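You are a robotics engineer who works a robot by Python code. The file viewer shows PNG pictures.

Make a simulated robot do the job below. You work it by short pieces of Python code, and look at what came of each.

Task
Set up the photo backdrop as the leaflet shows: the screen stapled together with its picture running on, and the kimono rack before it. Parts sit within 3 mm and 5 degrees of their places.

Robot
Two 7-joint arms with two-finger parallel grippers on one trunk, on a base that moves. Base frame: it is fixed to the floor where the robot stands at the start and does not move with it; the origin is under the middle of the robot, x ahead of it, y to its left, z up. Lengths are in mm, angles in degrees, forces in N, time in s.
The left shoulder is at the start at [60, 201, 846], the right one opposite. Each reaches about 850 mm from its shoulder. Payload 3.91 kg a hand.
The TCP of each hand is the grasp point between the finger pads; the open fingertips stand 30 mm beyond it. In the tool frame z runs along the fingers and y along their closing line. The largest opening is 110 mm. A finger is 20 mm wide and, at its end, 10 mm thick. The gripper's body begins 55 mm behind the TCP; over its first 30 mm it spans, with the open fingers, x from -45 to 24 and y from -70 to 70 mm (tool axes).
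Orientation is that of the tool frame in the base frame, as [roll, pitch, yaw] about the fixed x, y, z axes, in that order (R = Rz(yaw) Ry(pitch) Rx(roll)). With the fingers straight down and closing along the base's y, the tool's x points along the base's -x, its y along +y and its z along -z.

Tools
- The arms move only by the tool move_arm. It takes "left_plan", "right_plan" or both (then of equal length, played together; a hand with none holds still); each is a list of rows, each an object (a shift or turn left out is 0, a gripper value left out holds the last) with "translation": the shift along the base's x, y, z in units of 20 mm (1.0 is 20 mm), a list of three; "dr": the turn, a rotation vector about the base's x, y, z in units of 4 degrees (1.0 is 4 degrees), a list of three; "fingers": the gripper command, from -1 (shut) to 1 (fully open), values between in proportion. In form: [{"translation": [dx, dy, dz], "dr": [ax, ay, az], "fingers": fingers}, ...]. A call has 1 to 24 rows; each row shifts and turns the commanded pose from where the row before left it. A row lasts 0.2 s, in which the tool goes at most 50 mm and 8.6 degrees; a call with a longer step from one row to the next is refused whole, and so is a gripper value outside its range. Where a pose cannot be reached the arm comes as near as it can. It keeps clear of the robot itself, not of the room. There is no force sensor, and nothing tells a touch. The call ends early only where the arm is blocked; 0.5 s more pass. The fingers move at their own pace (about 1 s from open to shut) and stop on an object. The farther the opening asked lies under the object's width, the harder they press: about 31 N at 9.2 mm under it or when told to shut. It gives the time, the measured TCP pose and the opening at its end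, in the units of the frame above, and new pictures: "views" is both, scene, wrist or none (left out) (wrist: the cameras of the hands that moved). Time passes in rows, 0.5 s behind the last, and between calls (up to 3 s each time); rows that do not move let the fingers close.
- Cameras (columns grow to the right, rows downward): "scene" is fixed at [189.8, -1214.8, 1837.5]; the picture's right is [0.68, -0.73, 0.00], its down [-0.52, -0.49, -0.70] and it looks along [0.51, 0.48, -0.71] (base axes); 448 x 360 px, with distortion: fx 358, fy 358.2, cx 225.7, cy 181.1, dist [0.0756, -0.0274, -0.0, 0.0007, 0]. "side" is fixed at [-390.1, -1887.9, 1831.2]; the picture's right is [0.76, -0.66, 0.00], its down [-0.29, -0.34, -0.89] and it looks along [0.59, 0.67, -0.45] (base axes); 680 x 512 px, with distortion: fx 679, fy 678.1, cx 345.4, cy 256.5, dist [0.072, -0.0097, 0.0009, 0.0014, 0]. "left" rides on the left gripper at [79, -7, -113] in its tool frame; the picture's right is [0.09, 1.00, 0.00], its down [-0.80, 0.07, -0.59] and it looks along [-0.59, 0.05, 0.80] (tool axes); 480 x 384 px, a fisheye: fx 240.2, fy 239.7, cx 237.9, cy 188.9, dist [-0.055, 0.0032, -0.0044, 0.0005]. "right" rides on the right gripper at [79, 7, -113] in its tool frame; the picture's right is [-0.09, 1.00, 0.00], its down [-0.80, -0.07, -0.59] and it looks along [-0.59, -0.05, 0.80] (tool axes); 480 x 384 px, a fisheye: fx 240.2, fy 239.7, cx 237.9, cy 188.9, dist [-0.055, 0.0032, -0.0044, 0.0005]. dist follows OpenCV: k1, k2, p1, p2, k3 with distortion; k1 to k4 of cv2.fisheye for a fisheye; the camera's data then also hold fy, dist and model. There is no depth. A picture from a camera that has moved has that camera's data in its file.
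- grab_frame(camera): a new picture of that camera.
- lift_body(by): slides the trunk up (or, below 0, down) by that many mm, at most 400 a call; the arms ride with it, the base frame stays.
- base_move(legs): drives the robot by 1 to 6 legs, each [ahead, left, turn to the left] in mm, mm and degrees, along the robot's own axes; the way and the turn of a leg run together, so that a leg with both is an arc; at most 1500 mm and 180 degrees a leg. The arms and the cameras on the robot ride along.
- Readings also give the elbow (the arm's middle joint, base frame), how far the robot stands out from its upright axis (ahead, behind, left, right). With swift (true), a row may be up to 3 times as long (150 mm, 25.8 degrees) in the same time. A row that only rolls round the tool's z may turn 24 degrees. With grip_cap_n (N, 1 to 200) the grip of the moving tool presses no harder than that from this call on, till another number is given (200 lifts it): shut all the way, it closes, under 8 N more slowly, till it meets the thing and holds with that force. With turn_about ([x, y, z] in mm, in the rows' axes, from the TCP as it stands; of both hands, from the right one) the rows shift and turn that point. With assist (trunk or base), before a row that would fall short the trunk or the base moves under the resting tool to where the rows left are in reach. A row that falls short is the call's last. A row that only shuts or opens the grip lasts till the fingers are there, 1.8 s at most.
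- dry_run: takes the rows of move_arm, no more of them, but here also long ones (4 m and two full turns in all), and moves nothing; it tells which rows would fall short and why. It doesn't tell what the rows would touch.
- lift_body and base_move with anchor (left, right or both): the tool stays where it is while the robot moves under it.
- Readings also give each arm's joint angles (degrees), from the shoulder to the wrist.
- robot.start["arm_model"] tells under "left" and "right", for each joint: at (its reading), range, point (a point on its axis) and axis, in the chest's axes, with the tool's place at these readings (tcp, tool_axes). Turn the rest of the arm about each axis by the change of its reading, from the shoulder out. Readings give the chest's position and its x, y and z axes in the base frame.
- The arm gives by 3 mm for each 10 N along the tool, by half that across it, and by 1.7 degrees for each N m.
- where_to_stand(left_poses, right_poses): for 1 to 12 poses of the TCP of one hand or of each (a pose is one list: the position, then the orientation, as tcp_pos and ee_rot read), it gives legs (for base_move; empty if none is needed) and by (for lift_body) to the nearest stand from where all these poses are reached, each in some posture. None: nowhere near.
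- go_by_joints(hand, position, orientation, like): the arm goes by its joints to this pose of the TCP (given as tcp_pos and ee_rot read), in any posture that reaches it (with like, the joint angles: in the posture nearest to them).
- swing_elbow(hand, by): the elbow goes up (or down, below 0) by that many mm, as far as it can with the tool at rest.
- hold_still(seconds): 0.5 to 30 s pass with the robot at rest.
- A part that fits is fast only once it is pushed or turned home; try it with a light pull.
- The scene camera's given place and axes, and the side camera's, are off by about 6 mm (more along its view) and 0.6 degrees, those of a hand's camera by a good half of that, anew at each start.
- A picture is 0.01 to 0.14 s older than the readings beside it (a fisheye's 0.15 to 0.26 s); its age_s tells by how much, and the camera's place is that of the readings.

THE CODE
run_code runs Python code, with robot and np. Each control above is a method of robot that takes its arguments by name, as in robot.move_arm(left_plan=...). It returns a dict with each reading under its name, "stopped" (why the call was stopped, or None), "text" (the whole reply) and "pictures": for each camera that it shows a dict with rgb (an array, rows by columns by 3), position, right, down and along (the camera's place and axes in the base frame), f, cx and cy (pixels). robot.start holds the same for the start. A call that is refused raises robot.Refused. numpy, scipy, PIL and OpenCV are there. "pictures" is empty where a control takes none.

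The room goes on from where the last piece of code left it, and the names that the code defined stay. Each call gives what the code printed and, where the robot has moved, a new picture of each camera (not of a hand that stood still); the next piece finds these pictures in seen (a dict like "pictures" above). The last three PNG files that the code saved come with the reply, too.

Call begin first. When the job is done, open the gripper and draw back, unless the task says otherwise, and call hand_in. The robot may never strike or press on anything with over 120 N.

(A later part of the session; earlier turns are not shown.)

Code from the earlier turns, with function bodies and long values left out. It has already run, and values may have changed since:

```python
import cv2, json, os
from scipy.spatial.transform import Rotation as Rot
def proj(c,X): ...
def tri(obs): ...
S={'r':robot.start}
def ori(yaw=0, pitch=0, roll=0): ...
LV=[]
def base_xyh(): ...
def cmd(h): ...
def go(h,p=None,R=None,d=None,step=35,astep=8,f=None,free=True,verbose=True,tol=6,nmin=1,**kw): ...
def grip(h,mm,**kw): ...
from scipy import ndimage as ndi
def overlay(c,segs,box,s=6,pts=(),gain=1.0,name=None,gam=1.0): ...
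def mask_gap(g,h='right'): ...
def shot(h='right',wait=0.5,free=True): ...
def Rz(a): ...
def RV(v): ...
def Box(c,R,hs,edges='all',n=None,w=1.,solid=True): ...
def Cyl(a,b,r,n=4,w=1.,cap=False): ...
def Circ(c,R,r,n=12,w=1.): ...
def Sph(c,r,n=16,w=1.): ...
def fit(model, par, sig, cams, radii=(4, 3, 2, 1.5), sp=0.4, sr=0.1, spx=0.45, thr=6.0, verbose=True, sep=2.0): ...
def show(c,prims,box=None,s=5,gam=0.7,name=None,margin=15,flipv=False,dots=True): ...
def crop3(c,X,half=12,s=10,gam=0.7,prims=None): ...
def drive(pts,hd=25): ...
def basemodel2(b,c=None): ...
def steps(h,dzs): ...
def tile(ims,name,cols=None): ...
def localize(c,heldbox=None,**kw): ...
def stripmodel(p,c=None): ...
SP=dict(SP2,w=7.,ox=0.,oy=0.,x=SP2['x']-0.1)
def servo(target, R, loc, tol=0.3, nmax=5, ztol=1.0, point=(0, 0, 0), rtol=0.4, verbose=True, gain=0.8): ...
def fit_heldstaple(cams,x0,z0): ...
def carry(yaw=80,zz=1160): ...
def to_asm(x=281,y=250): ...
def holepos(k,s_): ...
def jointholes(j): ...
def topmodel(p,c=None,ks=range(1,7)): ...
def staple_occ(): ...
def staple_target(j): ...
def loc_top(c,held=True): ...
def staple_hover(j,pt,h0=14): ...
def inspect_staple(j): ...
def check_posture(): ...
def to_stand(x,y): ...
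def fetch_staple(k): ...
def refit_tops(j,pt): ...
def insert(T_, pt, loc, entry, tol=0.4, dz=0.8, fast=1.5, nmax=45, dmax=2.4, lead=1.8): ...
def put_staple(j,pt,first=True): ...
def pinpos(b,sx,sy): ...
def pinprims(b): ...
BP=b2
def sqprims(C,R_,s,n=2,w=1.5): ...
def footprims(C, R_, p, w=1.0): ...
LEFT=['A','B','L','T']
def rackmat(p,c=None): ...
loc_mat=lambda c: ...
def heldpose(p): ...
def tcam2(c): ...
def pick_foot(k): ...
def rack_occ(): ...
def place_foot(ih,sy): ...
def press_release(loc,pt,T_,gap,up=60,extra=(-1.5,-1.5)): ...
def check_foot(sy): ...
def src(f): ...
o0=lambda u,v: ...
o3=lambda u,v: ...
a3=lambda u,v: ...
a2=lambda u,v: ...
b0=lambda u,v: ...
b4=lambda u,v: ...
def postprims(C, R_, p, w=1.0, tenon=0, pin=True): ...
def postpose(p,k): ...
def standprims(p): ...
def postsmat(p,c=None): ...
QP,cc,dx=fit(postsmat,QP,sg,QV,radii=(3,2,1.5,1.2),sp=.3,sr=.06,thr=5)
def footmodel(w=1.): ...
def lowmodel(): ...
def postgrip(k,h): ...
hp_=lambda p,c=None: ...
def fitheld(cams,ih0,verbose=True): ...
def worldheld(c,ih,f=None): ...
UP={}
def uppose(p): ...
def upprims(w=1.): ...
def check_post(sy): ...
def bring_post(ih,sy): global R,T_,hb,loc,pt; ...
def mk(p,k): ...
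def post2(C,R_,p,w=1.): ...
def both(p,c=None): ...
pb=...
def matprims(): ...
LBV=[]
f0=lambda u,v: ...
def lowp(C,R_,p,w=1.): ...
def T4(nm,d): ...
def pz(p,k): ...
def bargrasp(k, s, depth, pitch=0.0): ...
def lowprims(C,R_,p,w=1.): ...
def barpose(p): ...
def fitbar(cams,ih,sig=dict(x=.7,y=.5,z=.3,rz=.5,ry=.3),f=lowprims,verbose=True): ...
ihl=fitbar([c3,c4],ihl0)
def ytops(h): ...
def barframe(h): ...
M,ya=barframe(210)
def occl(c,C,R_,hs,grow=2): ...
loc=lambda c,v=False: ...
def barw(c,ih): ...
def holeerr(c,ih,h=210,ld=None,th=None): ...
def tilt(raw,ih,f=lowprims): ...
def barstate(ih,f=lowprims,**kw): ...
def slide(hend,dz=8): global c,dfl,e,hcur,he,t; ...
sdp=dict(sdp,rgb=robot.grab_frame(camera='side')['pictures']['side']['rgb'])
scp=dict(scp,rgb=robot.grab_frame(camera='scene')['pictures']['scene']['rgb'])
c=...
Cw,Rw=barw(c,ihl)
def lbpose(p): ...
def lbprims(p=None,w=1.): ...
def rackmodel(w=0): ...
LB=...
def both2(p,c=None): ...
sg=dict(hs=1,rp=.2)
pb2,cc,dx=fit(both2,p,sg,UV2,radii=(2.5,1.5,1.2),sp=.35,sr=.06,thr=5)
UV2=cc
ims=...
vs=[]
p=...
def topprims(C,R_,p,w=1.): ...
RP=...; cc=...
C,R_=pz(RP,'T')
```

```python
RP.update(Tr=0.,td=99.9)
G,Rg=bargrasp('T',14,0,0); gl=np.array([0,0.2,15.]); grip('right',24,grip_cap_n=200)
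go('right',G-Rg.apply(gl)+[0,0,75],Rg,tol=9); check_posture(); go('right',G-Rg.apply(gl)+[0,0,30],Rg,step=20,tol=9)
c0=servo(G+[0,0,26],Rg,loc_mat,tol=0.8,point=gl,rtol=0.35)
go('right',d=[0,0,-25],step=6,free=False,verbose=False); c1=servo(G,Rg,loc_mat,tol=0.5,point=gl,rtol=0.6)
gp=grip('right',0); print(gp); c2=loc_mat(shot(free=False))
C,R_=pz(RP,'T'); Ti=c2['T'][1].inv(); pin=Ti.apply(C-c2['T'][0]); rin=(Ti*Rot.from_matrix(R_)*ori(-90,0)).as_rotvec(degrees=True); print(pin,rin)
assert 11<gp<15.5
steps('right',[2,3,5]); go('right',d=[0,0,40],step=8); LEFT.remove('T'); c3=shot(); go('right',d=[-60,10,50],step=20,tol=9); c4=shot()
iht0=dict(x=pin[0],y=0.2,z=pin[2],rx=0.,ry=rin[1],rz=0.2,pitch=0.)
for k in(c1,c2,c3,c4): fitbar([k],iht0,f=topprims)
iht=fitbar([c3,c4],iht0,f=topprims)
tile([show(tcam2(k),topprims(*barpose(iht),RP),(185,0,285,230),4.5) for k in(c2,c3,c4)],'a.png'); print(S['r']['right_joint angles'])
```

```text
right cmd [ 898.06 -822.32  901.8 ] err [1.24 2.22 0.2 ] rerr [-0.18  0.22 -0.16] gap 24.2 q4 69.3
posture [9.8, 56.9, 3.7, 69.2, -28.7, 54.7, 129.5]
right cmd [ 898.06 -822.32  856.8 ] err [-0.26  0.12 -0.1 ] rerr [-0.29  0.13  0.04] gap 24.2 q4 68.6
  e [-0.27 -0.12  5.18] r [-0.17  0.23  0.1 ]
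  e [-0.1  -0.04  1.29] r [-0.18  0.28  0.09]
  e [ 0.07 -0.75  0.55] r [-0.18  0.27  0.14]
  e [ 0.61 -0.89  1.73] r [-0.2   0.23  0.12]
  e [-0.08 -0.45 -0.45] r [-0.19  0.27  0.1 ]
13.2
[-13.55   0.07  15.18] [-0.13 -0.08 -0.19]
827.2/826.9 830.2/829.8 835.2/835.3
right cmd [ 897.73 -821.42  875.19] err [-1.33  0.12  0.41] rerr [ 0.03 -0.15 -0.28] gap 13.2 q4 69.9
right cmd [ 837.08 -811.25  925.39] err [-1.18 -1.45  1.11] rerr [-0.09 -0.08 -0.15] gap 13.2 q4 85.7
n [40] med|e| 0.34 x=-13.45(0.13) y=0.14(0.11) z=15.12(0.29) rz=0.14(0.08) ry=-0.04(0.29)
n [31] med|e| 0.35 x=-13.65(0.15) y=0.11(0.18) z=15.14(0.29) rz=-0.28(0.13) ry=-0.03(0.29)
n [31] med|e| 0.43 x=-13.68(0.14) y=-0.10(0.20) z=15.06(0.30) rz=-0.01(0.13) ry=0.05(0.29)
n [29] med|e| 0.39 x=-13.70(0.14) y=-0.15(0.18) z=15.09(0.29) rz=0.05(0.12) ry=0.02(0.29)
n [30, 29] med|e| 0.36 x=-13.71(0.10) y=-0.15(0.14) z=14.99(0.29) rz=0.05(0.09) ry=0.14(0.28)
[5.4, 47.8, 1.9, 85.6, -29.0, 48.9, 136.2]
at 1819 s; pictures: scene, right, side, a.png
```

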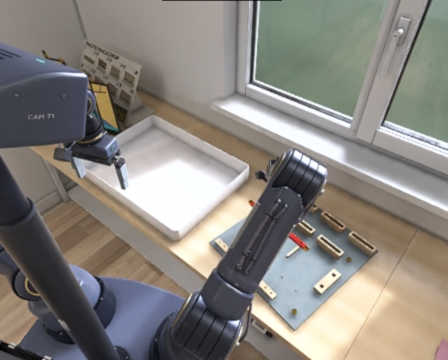

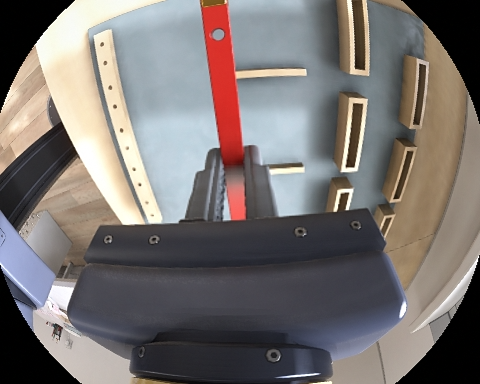

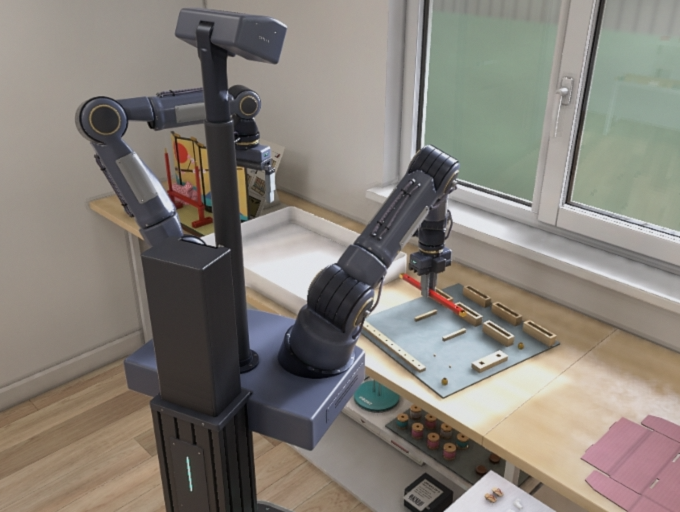

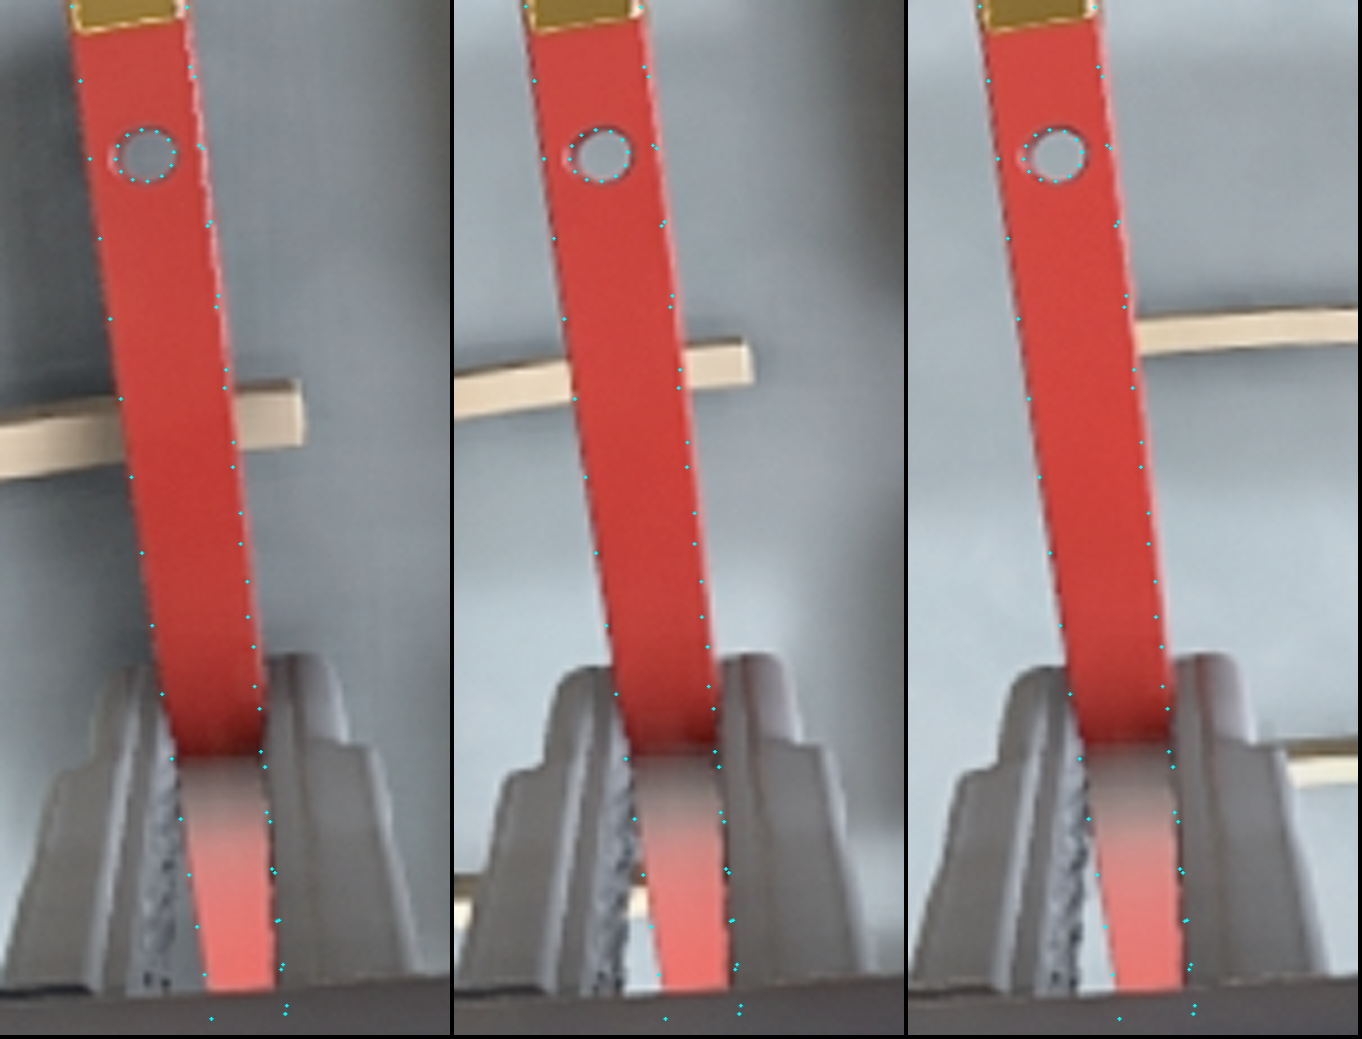

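```python
iht.update(y=-0.05,rz=0.17,ry=0.,z=15.1)
Cb,Rb=barpose(iht); M,ya=barframe(230.5); Rins=Rot.from_matrix(Rz(ya)@Rb.T); print(M,ya)
b=base_xyh(); go('right',[820,-850,1050],verbose=False,tol=9); go('right',[b[0]+560,b[1]-170,1130],Rins,verbose=False,tol=9); print(S['r']['right_joint angles']); check_posture()
drive([(min(b[0],170),-500),(100,290)]); check_posture()
hb=(Cb+Rb@[0,0,-6.4],Rb,[7,131,7]); loc=lambda c,v=False:localize(c,hb,verbose=v,model=rackmodel(0.7))
KW=dict(h=230.5,ld=RP['td'],th=RP['th'])
go('right',M+[-25,0,60]-Rins.apply(Cb),Rins,tol=9); print(S['r']['right_joint angles']); go('right',M+[-20,0,23]-Rins.apply(Cb),Rins,step=15,tol=9); c0=localize(shot(),hb,model=rackmodel(0))
go('right',M+[0,0,23]-Rins.apply(Cb),step=10)
c=servo(M+[0,0,12.7+6],Rins,loc,tol=0.5,point=Cb,rtol=0.15,nmax=7); c1=loc(shot(free=False),True); print('sd',np.sqrt(np.diag(c1['cov'])),holeerr(c1,iht,**KW))
def tipprims(s_=1):
    C,R_=uppose(UP[s_]); return [Circ(C+R_@[0,0,230.5],R_,2.2,n=10)]
u,v=np.round(proj(c0,ytops(230.5)[1])[0]).astype(int)
tile([show(c0,upprims()+tipprims(),(u-20,v-15,u+20,v+25),10,dots=d) for d in(True,False)]+[show(c1,tipprims(),(198,15,238,55),10,dots=d) for d in(True,False)],'b.png')
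```

```text
[ 706.75  304.53 1044.29] 3.586011891834945
[18.0, 15.9, 4.2, 87.5, -21.4, 72.9, 101.9]
base [124.1 270.2  23.7] chest [124.3, 271.4, 1132.8]
right cmd [ 680.9   318.22 1119.39] err [-1.9   1.38  2.11] rerr [ 0.1   0.01 -0.06] gap 13.2 q4 77.4
[-4.6, 33.3, 9.4, 77.4, -25.5, 75.7, 130.2]
right cmd [ 685.9   318.22 1082.39] err [ 1.1   0.28 -0.99] rerr [ 0.09  0.11 -0.16] gap 13.2 q4 79.5
  edges 59 pts 60 med 0.07 corr [ 0.05  0.25 -0.33 -0.02 -0.02  0.07]
right cmd [ 705.9   318.22 1082.39] err [-0.7  -0.02 -0.39] rerr [-0.35 -0.03  0.08] gap 13.2 q4 75.0
  e [-0.04 -0.25  4.25] r [-0.32 -0.23  0.11]
  e [0.88 0.37 1.2 ] r [0.05 0.14 0.1 ]
  e [-0.26  0.18 -0.66] r [0.03 0.15 0.09]
  e [-0.04  0.   -0.45] r [0.04 0.15 0.08]
  edges 55 pts 80 med 0.06 corr [-0.19 -0.14  0.52 -0.06 -0.04  0.04]
sd [0.31 0.32 0.3  0.05 0.07 0.05] {1: array([-0.25, -0.23,  5.3 ]), -1: array([0.05, 0.16, 5.85])}
at 1836 s; pictures: scene, right, left, side, b.png
```

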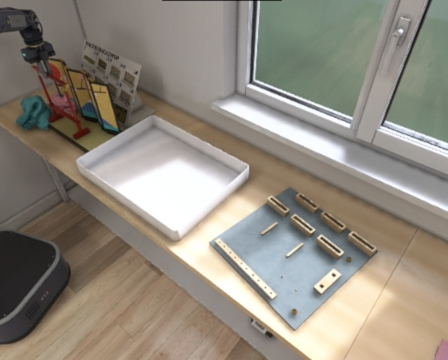

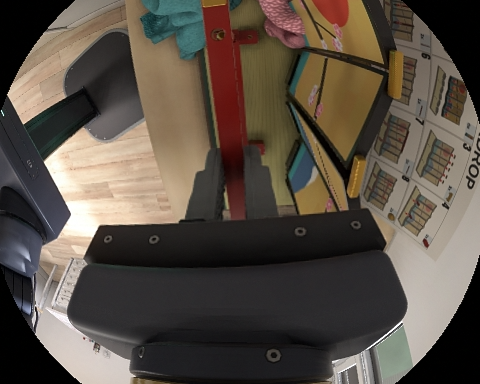

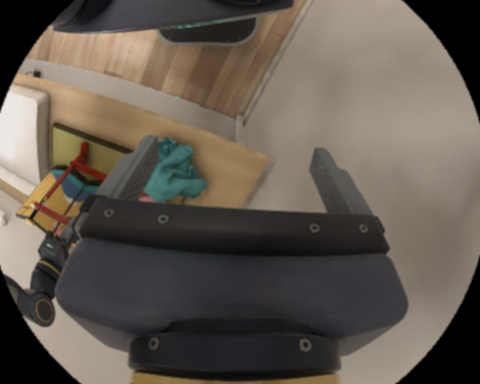

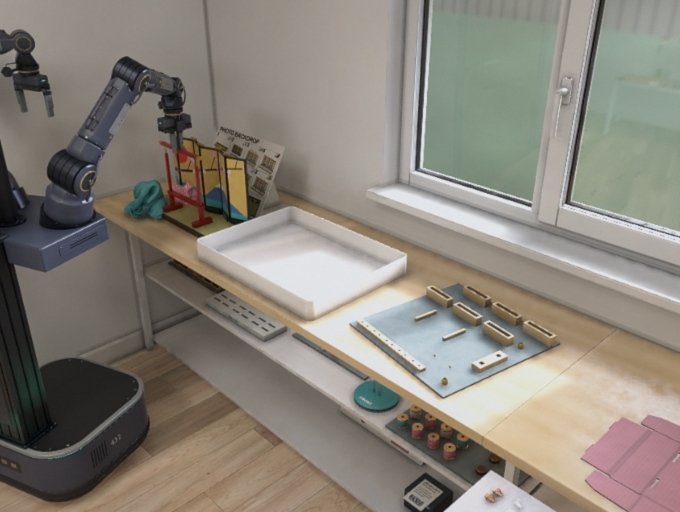

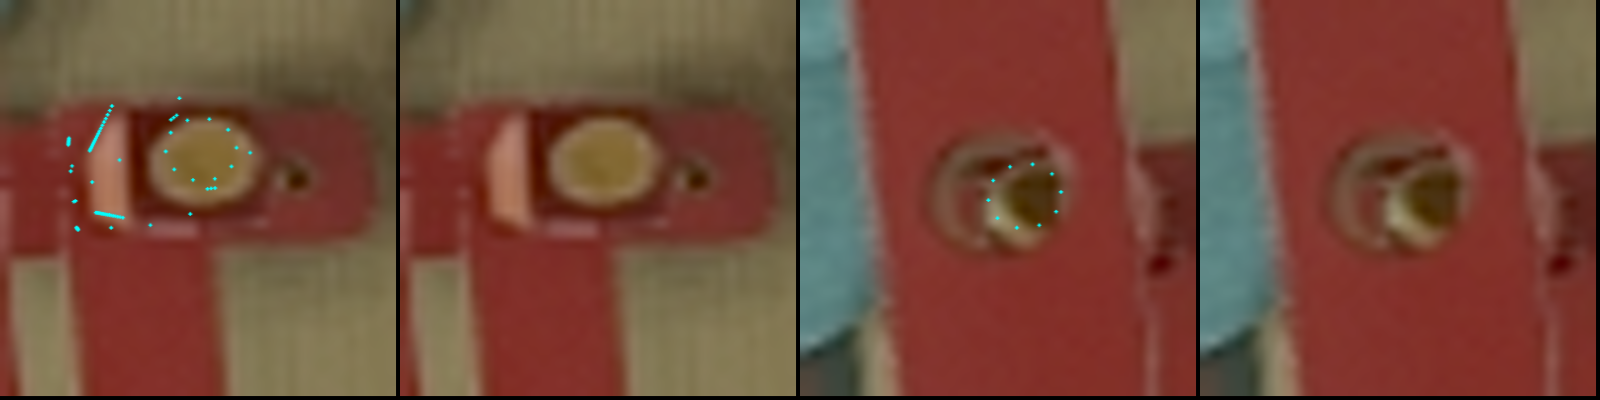

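```python
off=np.array([0.2,-0.4,0])
c,e,dfl,t,he=barstate(iht,topprims,**KW); e=e-off; t0=t[2]; d0=dfl
for k in range(34):
    lat=np.abs(e[:2]).max(); dz=0 if (lat>0.4 and -0.8<e[2]<3) else (-1.0 if e[2]>-4 else -2.2)
    g_=0.7 if e[2]>-0.8 else 0.35
    go('right',d=[-g_*e[0],-g_*e[1],dz],step=4,free=False,verbose=False); c,e,dfl,t,he=barstate(iht,topprims,**KW); e=e-off
    if abs(t[2]-t0)>2.5 or dfl-d0>2.2 or e[2]<-9: break
tile([show(c,tipprims(),(198,15,238,55),10,dots=d) for d in(True,False)],'b.png')
```

```text
L  -0.2  -0.3   5.2  R   0.1   0.1   5.8  dfl -0.9  inhand y -0.08 rz 0.13 ry 0.50
L   0.1  -0.4   4.6  R   0.3   0.0   5.1  dfl -0.6  inhand y -0.07 rz 0.13 ry 0.40
L   0.1  -0.6   3.8  R   0.4  -0.2   4.3  dfl -0.4  inhand y -0.04 rz 0.12 ry 0.36
L   0.1  -0.4   2.0  R   0.4  -0.1   2.6  dfl -1.1  inhand y -0.06 rz 0.14 ry 0.43
L   0.2  -0.8   1.0  R   0.6  -0.4   1.5  dfl -1.2  inhand y -0.07 rz 0.17 ry 0.40
L   0.1  -0.1   0.4  R   0.3   0.3   0.9  dfl -0.8  inhand y -0.07 rz 0.15 ry 0.30
L  -0.2  -1.3  -0.2  R   0.0  -0.9   0.2  dfl -1.4  inhand y -0.13 rz 0.14 ry 0.08
L  -0.2  -0.1   0.0  R   0.2   0.3   0.5  dfl -1.2  inhand y -0.08 rz 0.14 ry 0.16
L  -0.2  -0.1   0.1  R   0.2   0.3   0.6  dfl -1.1  inhand y -0.09 rz 0.15 ry 0.23
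L  -0.1  -0.1   0.0  R   0.3   0.3   0.5  dfl -1.2  inhand y -0.05 rz 0.13 ry 0.26
L  -0.4  -1.1  -1.0  R  -0.1  -0.8  -0.5  dfl -2.1  inhand y -0.10 rz 0.12 ry 0.00
L  -0.4  -1.1  -0.9  R  -0.1  -0.7  -0.4  dfl -2.1  inhand y -0.06 rz 0.12 ry 0.07
L   0.4  -0.7  -0.8  R   0.8  -0.3  -0.4  dfl -2.0  inhand y -0.07 rz 0.17 ry 0.43
L   0.1  -0.3  -0.6  R   0.5   0.1  -0.2  dfl -1.8  inhand y -0.04 rz 0.13 ry 0.53
L   0.1  -0.3  -0.7  R   0.5   0.1  -0.3  dfl -0.9  inhand y -0.05 rz 0.14 ry 0.53
L   0.5  -0.6  -2.2  R   0.9  -0.2  -1.8  dfl -1.5  inhand y -0.08 rz 0.14 ry 0.60
L  -0.7  -0.7  -2.8  R  -0.3  -0.3  -2.4  dfl -1.0  inhand y -0.06 rz 0.13 ry 0.23
L   0.3  -0.1  -4.3  R   0.6   0.3  -3.7  dfl -1.4  inhand y -0.06 rz 0.12 ry 0.42
L  -0.1  -1.0  -4.8  R   0.2  -0.6  -4.4  dfl -1.0  inhand y -0.01 rz 0.13 ry 0.82
L  -0.1  -1.4  -6.5  R   0.3  -1.0  -6.1  dfl -0.5  inhand y -0.02 rz 0.11 ry 0.77
L   0.2  -1.3  -8.9  R   0.5  -0.9  -8.4  dfl -0.7  inhand y -0.07 rz 0.17 ry 0.65
L   0.7   0.0 -11.0  R   0.9   0.4 -10.5  dfl -0.6  inhand y -0.08 rz 0.18 ry 0.66
at 1857 s; pictures: scene, right, side, b.png
```

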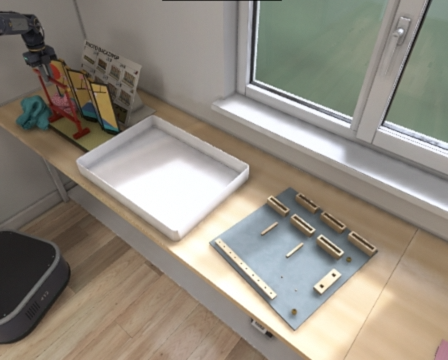

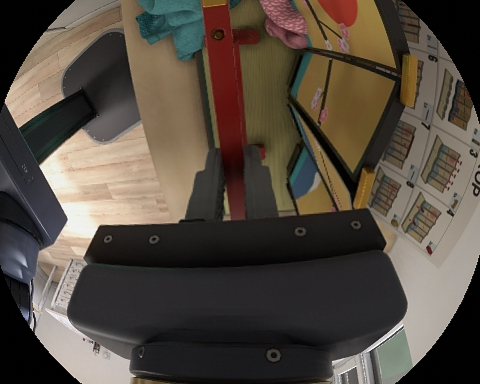

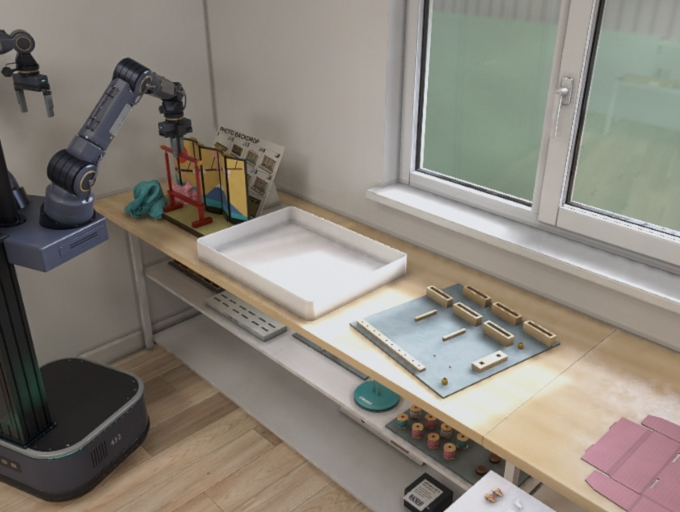

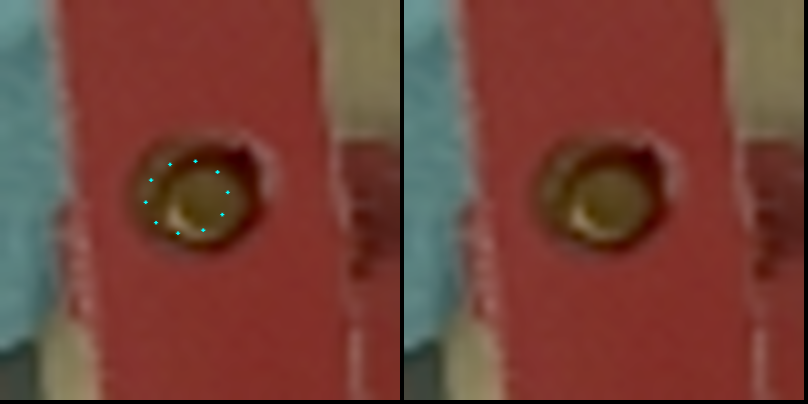

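```python
for k in range(12):
    go('right',d=[-0.35*e[0],-0.35*e[1],-1.7],step=4,free=False,verbose=False); c,e,dfl,t,he=barstate(iht,topprims,**KW); e=e-off
    if dfl-d0>3.4 or e[2]<-24: break
sdp=dict(sdp,rgb=robot.grab_frame(camera='side')['pictures']['side']['rgb']); scp=dict(scp,rgb=robot.grab_frame(camera='scene')['pictures']['scene']['rgb'])
tile([overlay(sdp,[],(150,120,220,200),8,gam=.6),overlay(scp,[],(15,45,85,125),8,gam=.6),show(c,tipprims(),(198,15,238,55),10,dots=False)],'b.png')
```

```text
L   0.4  -0.9 -13.4  R   0.5  -0.5 -12.8  dfl -1.2  inhand y -0.10 rz 0.17 ry 0.38
L  -0.4  -0.4 -14.4  R  -0.1  -0.0 -13.9  dfl -0.6  inhand y -0.12 rz 0.24 ry 0.58
L   0.2  -0.6 -17.1  R   0.4  -0.2 -16.6  dfl -1.6  inhand y -0.08 rz 0.21 ry 0.34
L   0.3  -0.6 -19.4  R   0.5  -0.2 -18.8  dfl -2.1  inhand y -0.10 rz 0.24 ry 0.07
L  -0.3  -0.1 -21.2  R  -0.1   0.3 -20.6  dfl -2.3  inhand y -0.09 rz 0.23 ry 0.35
L   0.2  -0.7 -22.5  R   0.5  -0.3 -22.0  dfl -1.9  inhand y -0.05 rz 0.18 ry 0.29
L  -0.4  -0.2 -23.2  R   0.0   0.2 -22.7  dfl -0.9  inhand y -0.08 rz 0.21 ry -0.03
L   0.0  -0.2 -23.2  R   0.4   0.2 -22.8  dfl  0.8  inhand y -0.06 rz 0.22 ry 0.01
L   0.6  -0.0 -23.2  R   1.0   0.4 -22.8  dfl  2.5  inhand y -0.05 rz 0.20 ry -0.08
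at 1866 s; pictures: scene, right, side, b.png
```

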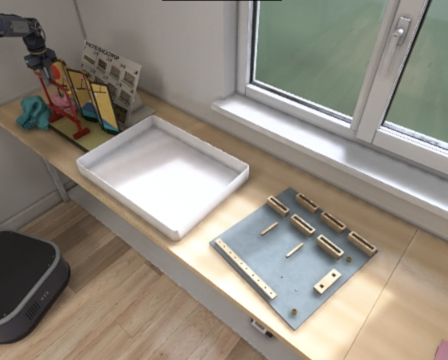

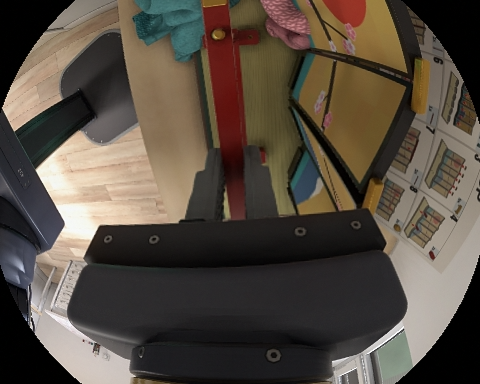

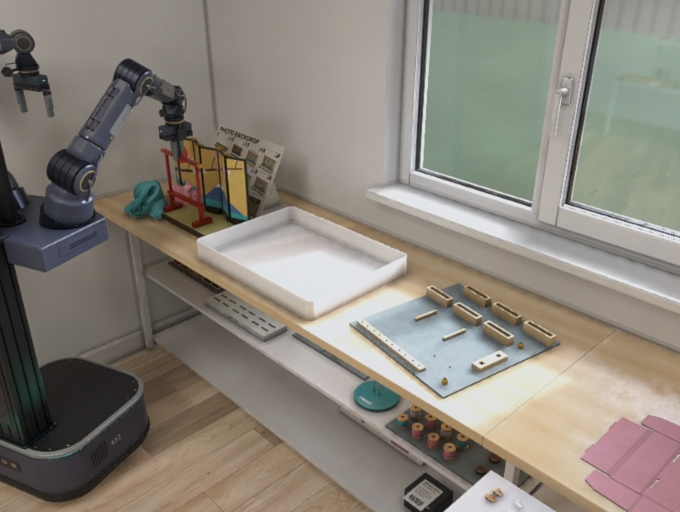

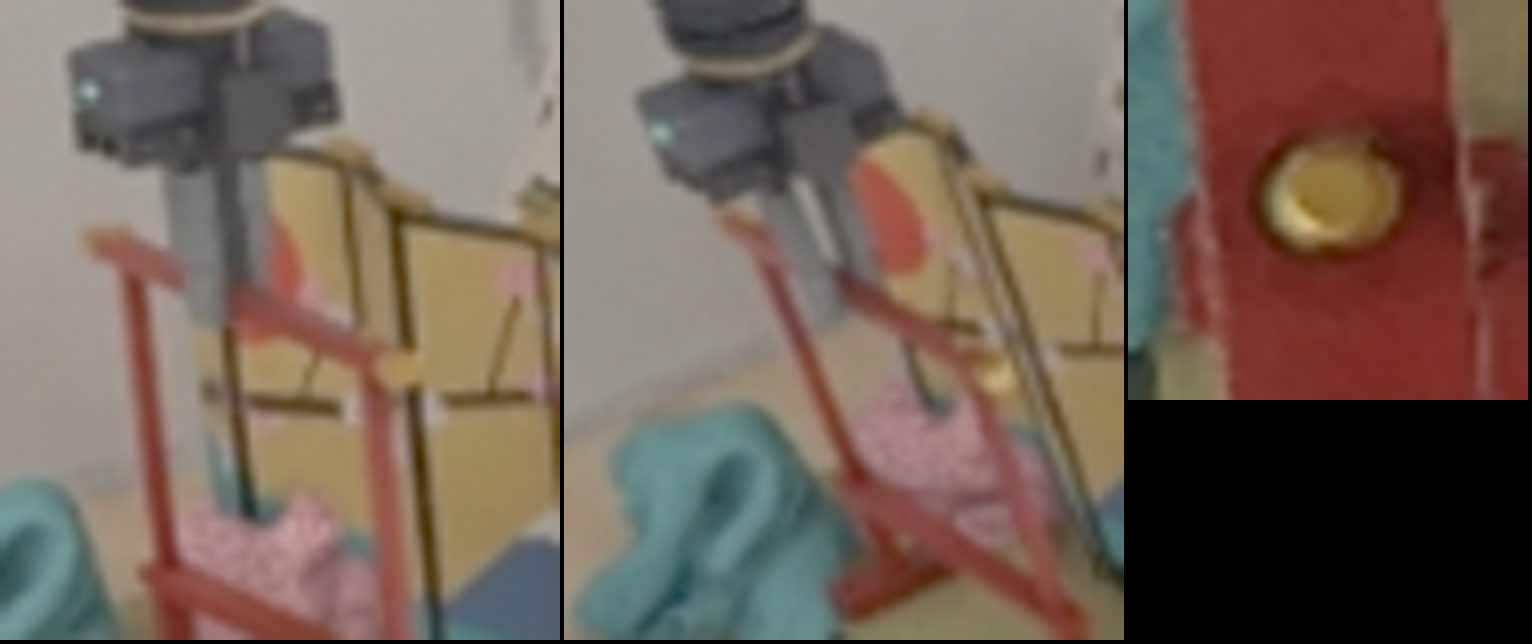

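```python
Cw,Rw=barw(c,iht); print(Cw)
go('right',d=[0,0,3.0],free=False,verbose=False); grip('right',36)
go('right',d=[0,0,45],step=8,verbose=False); grip('right',70)
TBp=dict(Lx=Cw[0],Ly=Cw[1],Lz=Cw[2],La=ya,Lt=0.)
def tbprims(p=None,w=1.): return topprims(*lbpose(p or TBp),RP,w)[:1]
def rackmodel(w=0): return lowmodel()+upprims(w)+lbprims(w=w)+tbprims(w=w)
vs=[]
for p,a in(([690,350,1095],(-86,0)),([680,170,1095],(-86,0)),([700,304,1105],(3.5,0)),([700,400,1092],(3.5,12)),([713,205,1092],(3.5,12)),([665,255,1095],(90,0)),([655,450,1095],(90,0))):
    go('right',p,ori(*a),verbose=False,tol=9); k=localize(shot(),verbose=False,model=rackmodel()); k['mask']=mask_gap(k['gap']); vs.append(k); print(S['r']['right_joint angles'])
go('right',[660,280,1140],ori(10),verbose=False,tol=9)
def pinprims2(p,w=1.):
    pr=[]
    for k in 'LR':
        X=np.array([p['P'+k+'x'],p['P'+k+'y'],0]); pr+=[Cyl(X+[0,0,p['Lz']+1.5],X+[0,0,p['Pz']-2],2.9,n=3,w=w),Circ(X+[0,0,p['Pz']],np.eye(3),2.1,n=8,w=0.5*w)]
    return pr
p=dict(TBp,PLx=700.5,PLy=404.3,PRx=713.,PRy=204.5,Pz=1044.)
TBp,cc,_=fit(lambda p,c:tbprims(p)+pinprims2(p)+lbprims()+lowmodel(),p,dict(Lx=1,Ly=1,Lz=2,La=.5,Lt=1,PLx=.5,PLy=.5,PRx=.5,PRy=.5,Pz=1),vs,radii=(2.5,1.5,1.2),sp=.35,sr=.06,thr=5); TBC=cc
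tile([show(k,rackmodel(1),(60,0,420,220),1.45) for k in cc],'a.png',3)
tile([crop3(c,[TBp['P'+k+'x'],TBp['P'+k+'y'],1039],14,8,prims=tbprims()+pinprims2(TBp)) for k in 'LR' for c in cc],'b.png',7)
```

```text
[ 707.59  304.7  1033.99]
[-6.8, 39.4, 8.2, 73.7, -26.0, 73.9, 131.8]
[11.2, 21.3, 5.6, 90.9, -24.2, 67.5, 113.0]
[6.8, 36.8, 23.0, 75.9, -34.1, 77.1, 42.7]
[-5.0, 43.0, 21.3, 75.1, -44.7, 68.2, 57.4]
[18.5, 24.4, 21.1, 91.9, -38.5, 58.6, 36.7]
[22.9, 30.6, 38.0, 89.6, -39.4, 74.3, -40.9]
[-3.9, 51.9, 35.2, 65.5, -44.4, 83.5, -25.4]
n [140, 110, 216, 250, 248, 186, 86] med|e| 0.21 Lx=707.13(0.12) Ly=304.86(0.18) Lz=1035.07(0.24) La=3.92(0.06) Lt=0.21(0.12) PLx=700.18(0.29) PLy=404.28(0.23) PRx=713.21(0.26) PRy=204.62(0.25) Pz=1043.28(0.35)
at 1890 s; pictures: scene, right, side, a.png, b.png
```

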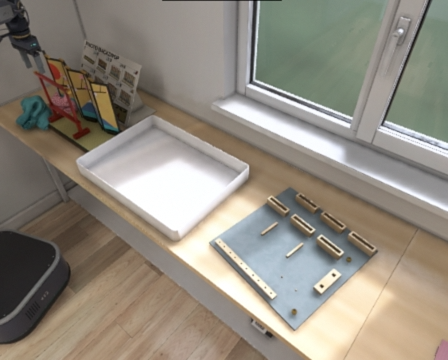

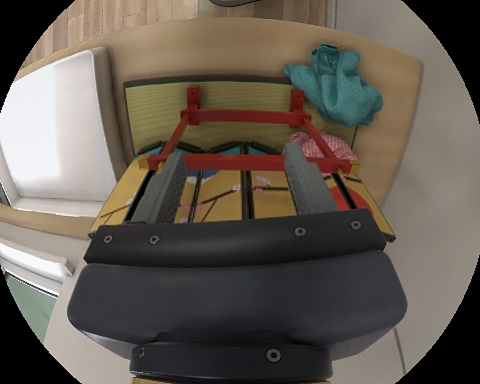

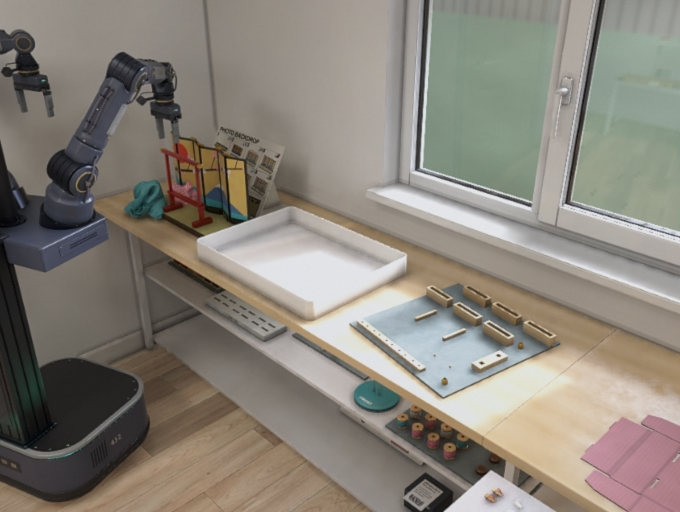

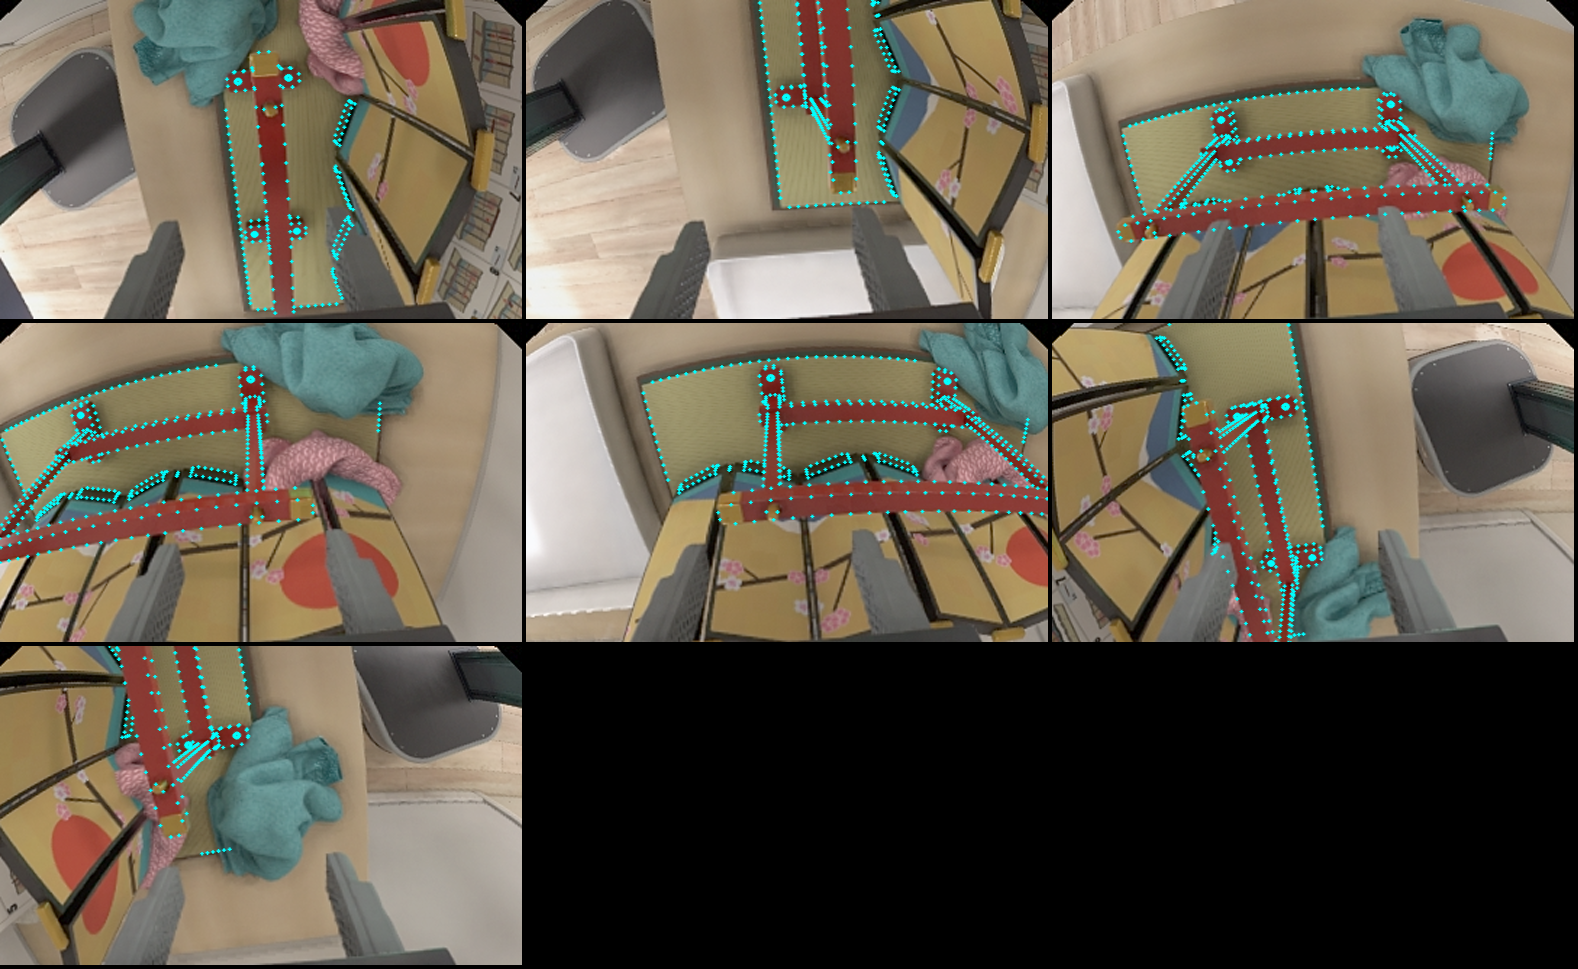

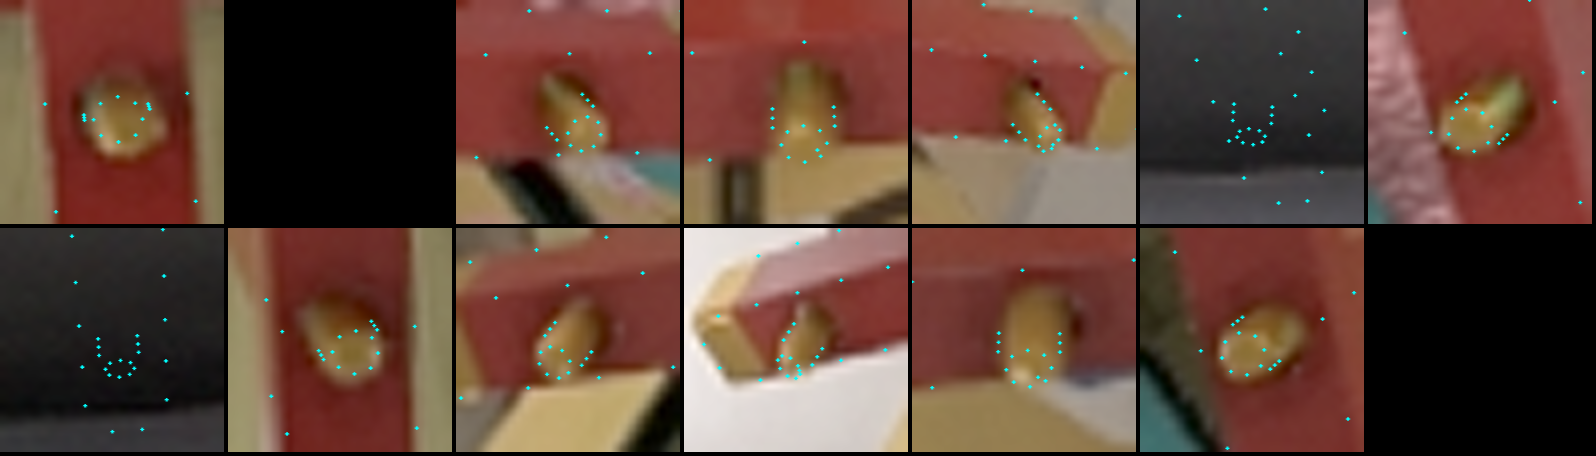

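```python
carry(10,1160); check_posture(); drive([(150,-500),(60,-770)]); check_posture()
B1=tri([(LBV[0],f0(90/0.977,93/0.977)),(LBV[1],f0((1023-777)/0.977,66/0.977))]); print(B1); B1=B1[0]
go('right',[690,-1000,1000],ori(0),verbose=False,tol=9); grip('right',70); BV=[]
for d,a in(([0,0,65],(0,0)),([-10,0,45],(0,15)),([0,0,50],(-70,10)),([0,0,50],(70,10)),([65,0,60],(0,0))):
    go('right',B1+d,ori(*a),verbose=False,tol=9); BV.append(loc_mat(shot())); print(S['r']['right_joint angles'],BV[-1]['dx'])
go('right',B1+[0,0,110],ori(0),verbose=False,tol=9)
tile([crop3(k,B1,24,6.6) for k in BV],'a.png'); tile([show(k,matprims(),(60,0,420,220),1.45) for k in BV],'b.png',3)
```

```text
base [  42.4 -762.4   23.5] chest [47.0, -764.9, 1131.5]
(array([  687.3 , -1015.74,   794.86]), [[0.0, 0.2], [0.0, -0.2]])
[37.9, 50.1, 6.1, 75.3, -29.5, 46.7, 8.2] [ 0.21  0.27  0.03  0.01 -0.01 -0.02]
[36.3, 47.0, -0.6, 90.0, -36.0, 19.6, 16.3] [ 0.07  0.97 -0.07 -0.    0.02  0.01]
[18.0, 54.0, -22.6, 78.8, -14.0, 35.4, 74.7] [-0.36  0.06  0.22  0.   -0.02  0.03]
[54.6, 54.2, 28.0, 75.3, -39.6, 46.6, -61.6] [-0.59 -0.03  1.08  0.01 -0.01  0.01]
[37.0, 61.0, 9.4, 53.5, -30.0, 58.0, 4.6] [-0.31  0.49  0.36  0.    0.    0.02]
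at 1916 s; pictures: scene, right, left, side, a.png, b.png
```

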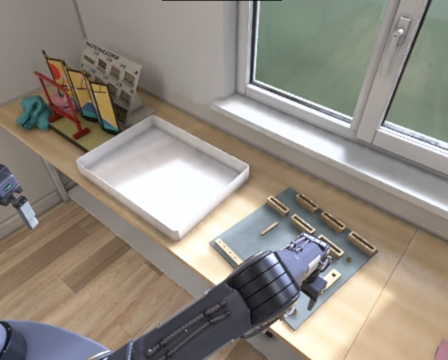

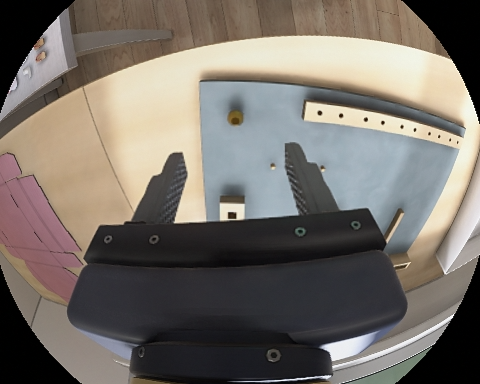

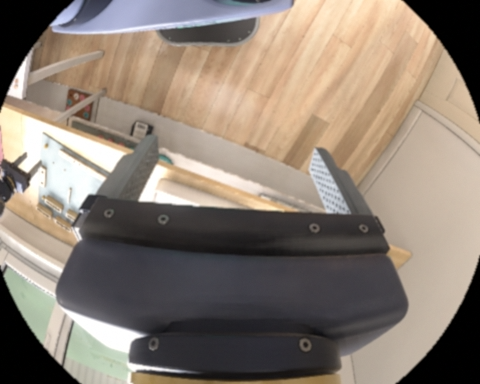

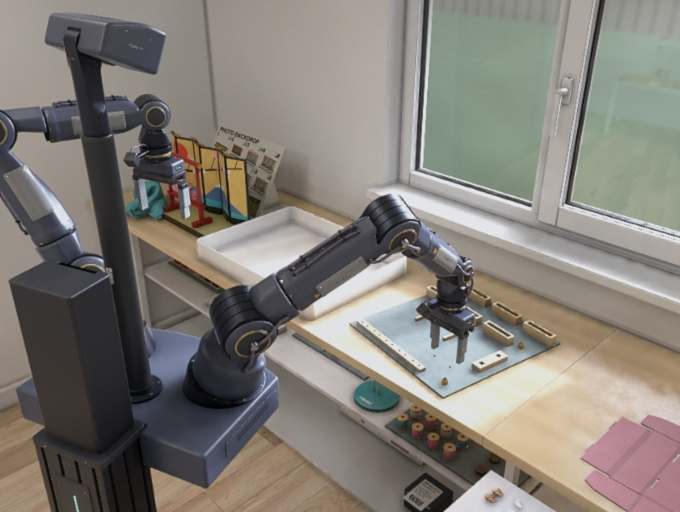

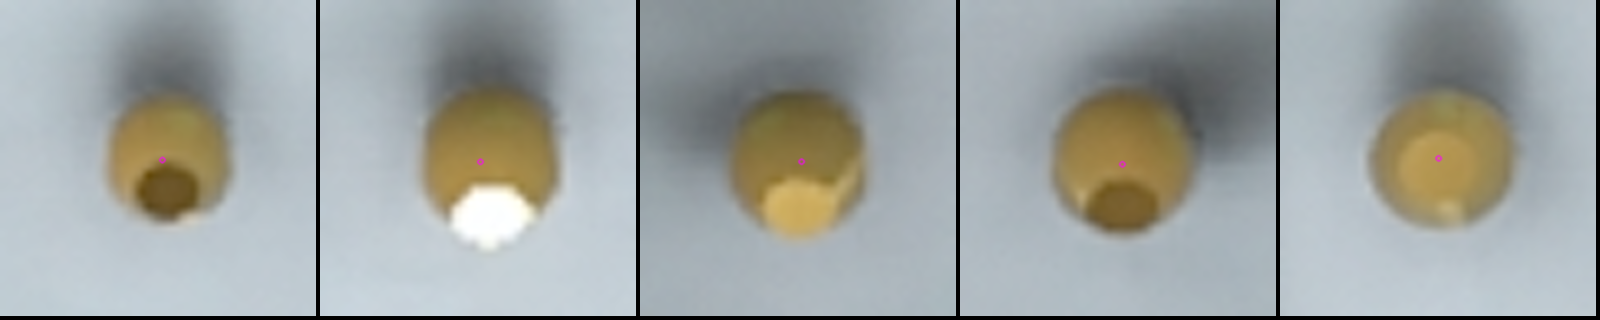

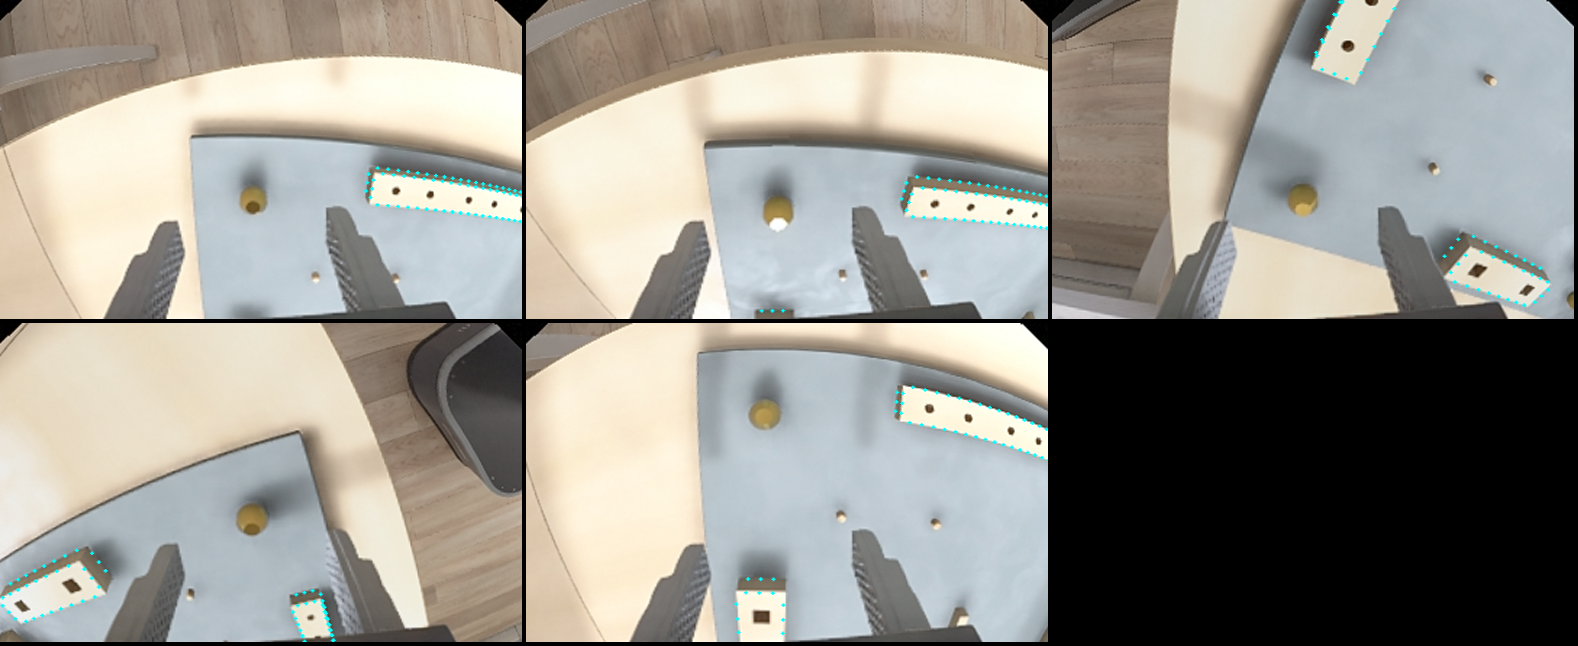

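```python
def ballprims(C,R_,p,w=1.):
    # C: middle of the top face
    return [Circ(C,R_,p['rt'],n=12,w=w),Sph(C+R_@[0,0,-p['dc']],p['rs'],n=20,w=w)]
BLP=dict(x=687.3,y=-1015.2,z=804.,rt=3.9,dc=8.5,rs=7.7)
BLP,cc,_=fit(lambda p,c:ballprims(np.array([p['x'],p['y'],p['z']]),np.eye(3),p)+matprims(),BLP,dict(x=1.5,y=1.5,z=3,rt=1,dc=2,rs=1),BV,radii=(3,2,1.5,1.2),sp=.4,sr=.06,thr=4,sep=1.0); BV=cc
Ct=np.array([BLP['x'],BLP['y'],BLP['z']])
tile([crop3(k,Ct-[0,0,8],17,9.3,prims=ballprims(Ct,np.eye(3),BLP)) for k in BV],'a.png')
# outline -> upper bound of the radius at each height
def outline(c,X,half=18):
    u,v=proj(c,X)[0]; s=4; gx,gy=np.meshgrid(np.arange(-half*s,half*s)/s+u,np.arange(-half*s,half*s)/s+v)
    im=cv2.remap(c['rgb'].astype(np.float32),gx.astype(np.float32),gy.astype(np.float32),cv2.INTER_CUBIC)
    d=(im[...,0]-im[...,2])/(im[...,0]+im[...,2]); return gx,gy,d
for k in BV[:4]:
    gx,gy,d=outline(k,Ct-[0,0,8]); m=ndi.binary_fill_holes((d>0.12)|(cv2.remap(k['rgb'].min(2),gx.astype(np.float32),gy.astype(np.float32),cv2.INTER_LINEAR)>245)); out=[]
    for zz in np.arange(787,806,1.5):
        rb=0
        for r in np.arange(1,10,0.1):
            a=np.linspace(0,2*np.pi,40); uv=proj(k,np.c_[Ct[0]+r*np.cos(a),Ct[1]+r*np.sin(a),0*a+zz]); i=np.round((uv-[gx[0,0],gy[0,0]])*4).astype(int).clip(0,143)
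            if m[i[:,1],i[:,0]].all(): rb=r
        out.append(rb)
    print(np.round(out,1))
print(np.arange(787,806,1.5))
im=np.ascontiguousarray(LV[1]['rgb'][::-1,::-1]); tile([cv2.resize(im[298:326,354:382],None,fx=14,fy=14,interpolation=cv2.INTER_CUBIC)],'b.png')
```

```text
n [149, 137, 58, 68, 100] med|e| 0.13 x=687.38(0.11) y=-1015.28(0.11) z=804.21(0.24) rt=3.98(0.06) dc=9.62(0.26) rs=8.19(0.05)
[5.9 6.5 7.  7.3 7.6 7.5 7.5 6.9 6.2 5.5 4.9 4.2 3.4]
[4.9 5.9 6.8 7.1 5.7 4.4 3.1 1.7 0.  0.  0.  2.1 2.2]
[4.6 5.6 6.4 7.  7.2 7.4 7.3 7.2 6.7 6.1 5.5 4.6 3.7]
[5.5 6.4 7.1 7.6 7.7 7.7 7.8 7.1 6.3 5.4 4.5 3.5 2.4]
[787.  788.5 790.  791.5 793.  794.5 796.  797.5 799.  800.5 802.  803.5 805. ]
at 1916 s; pictures: a.png, b.png
```

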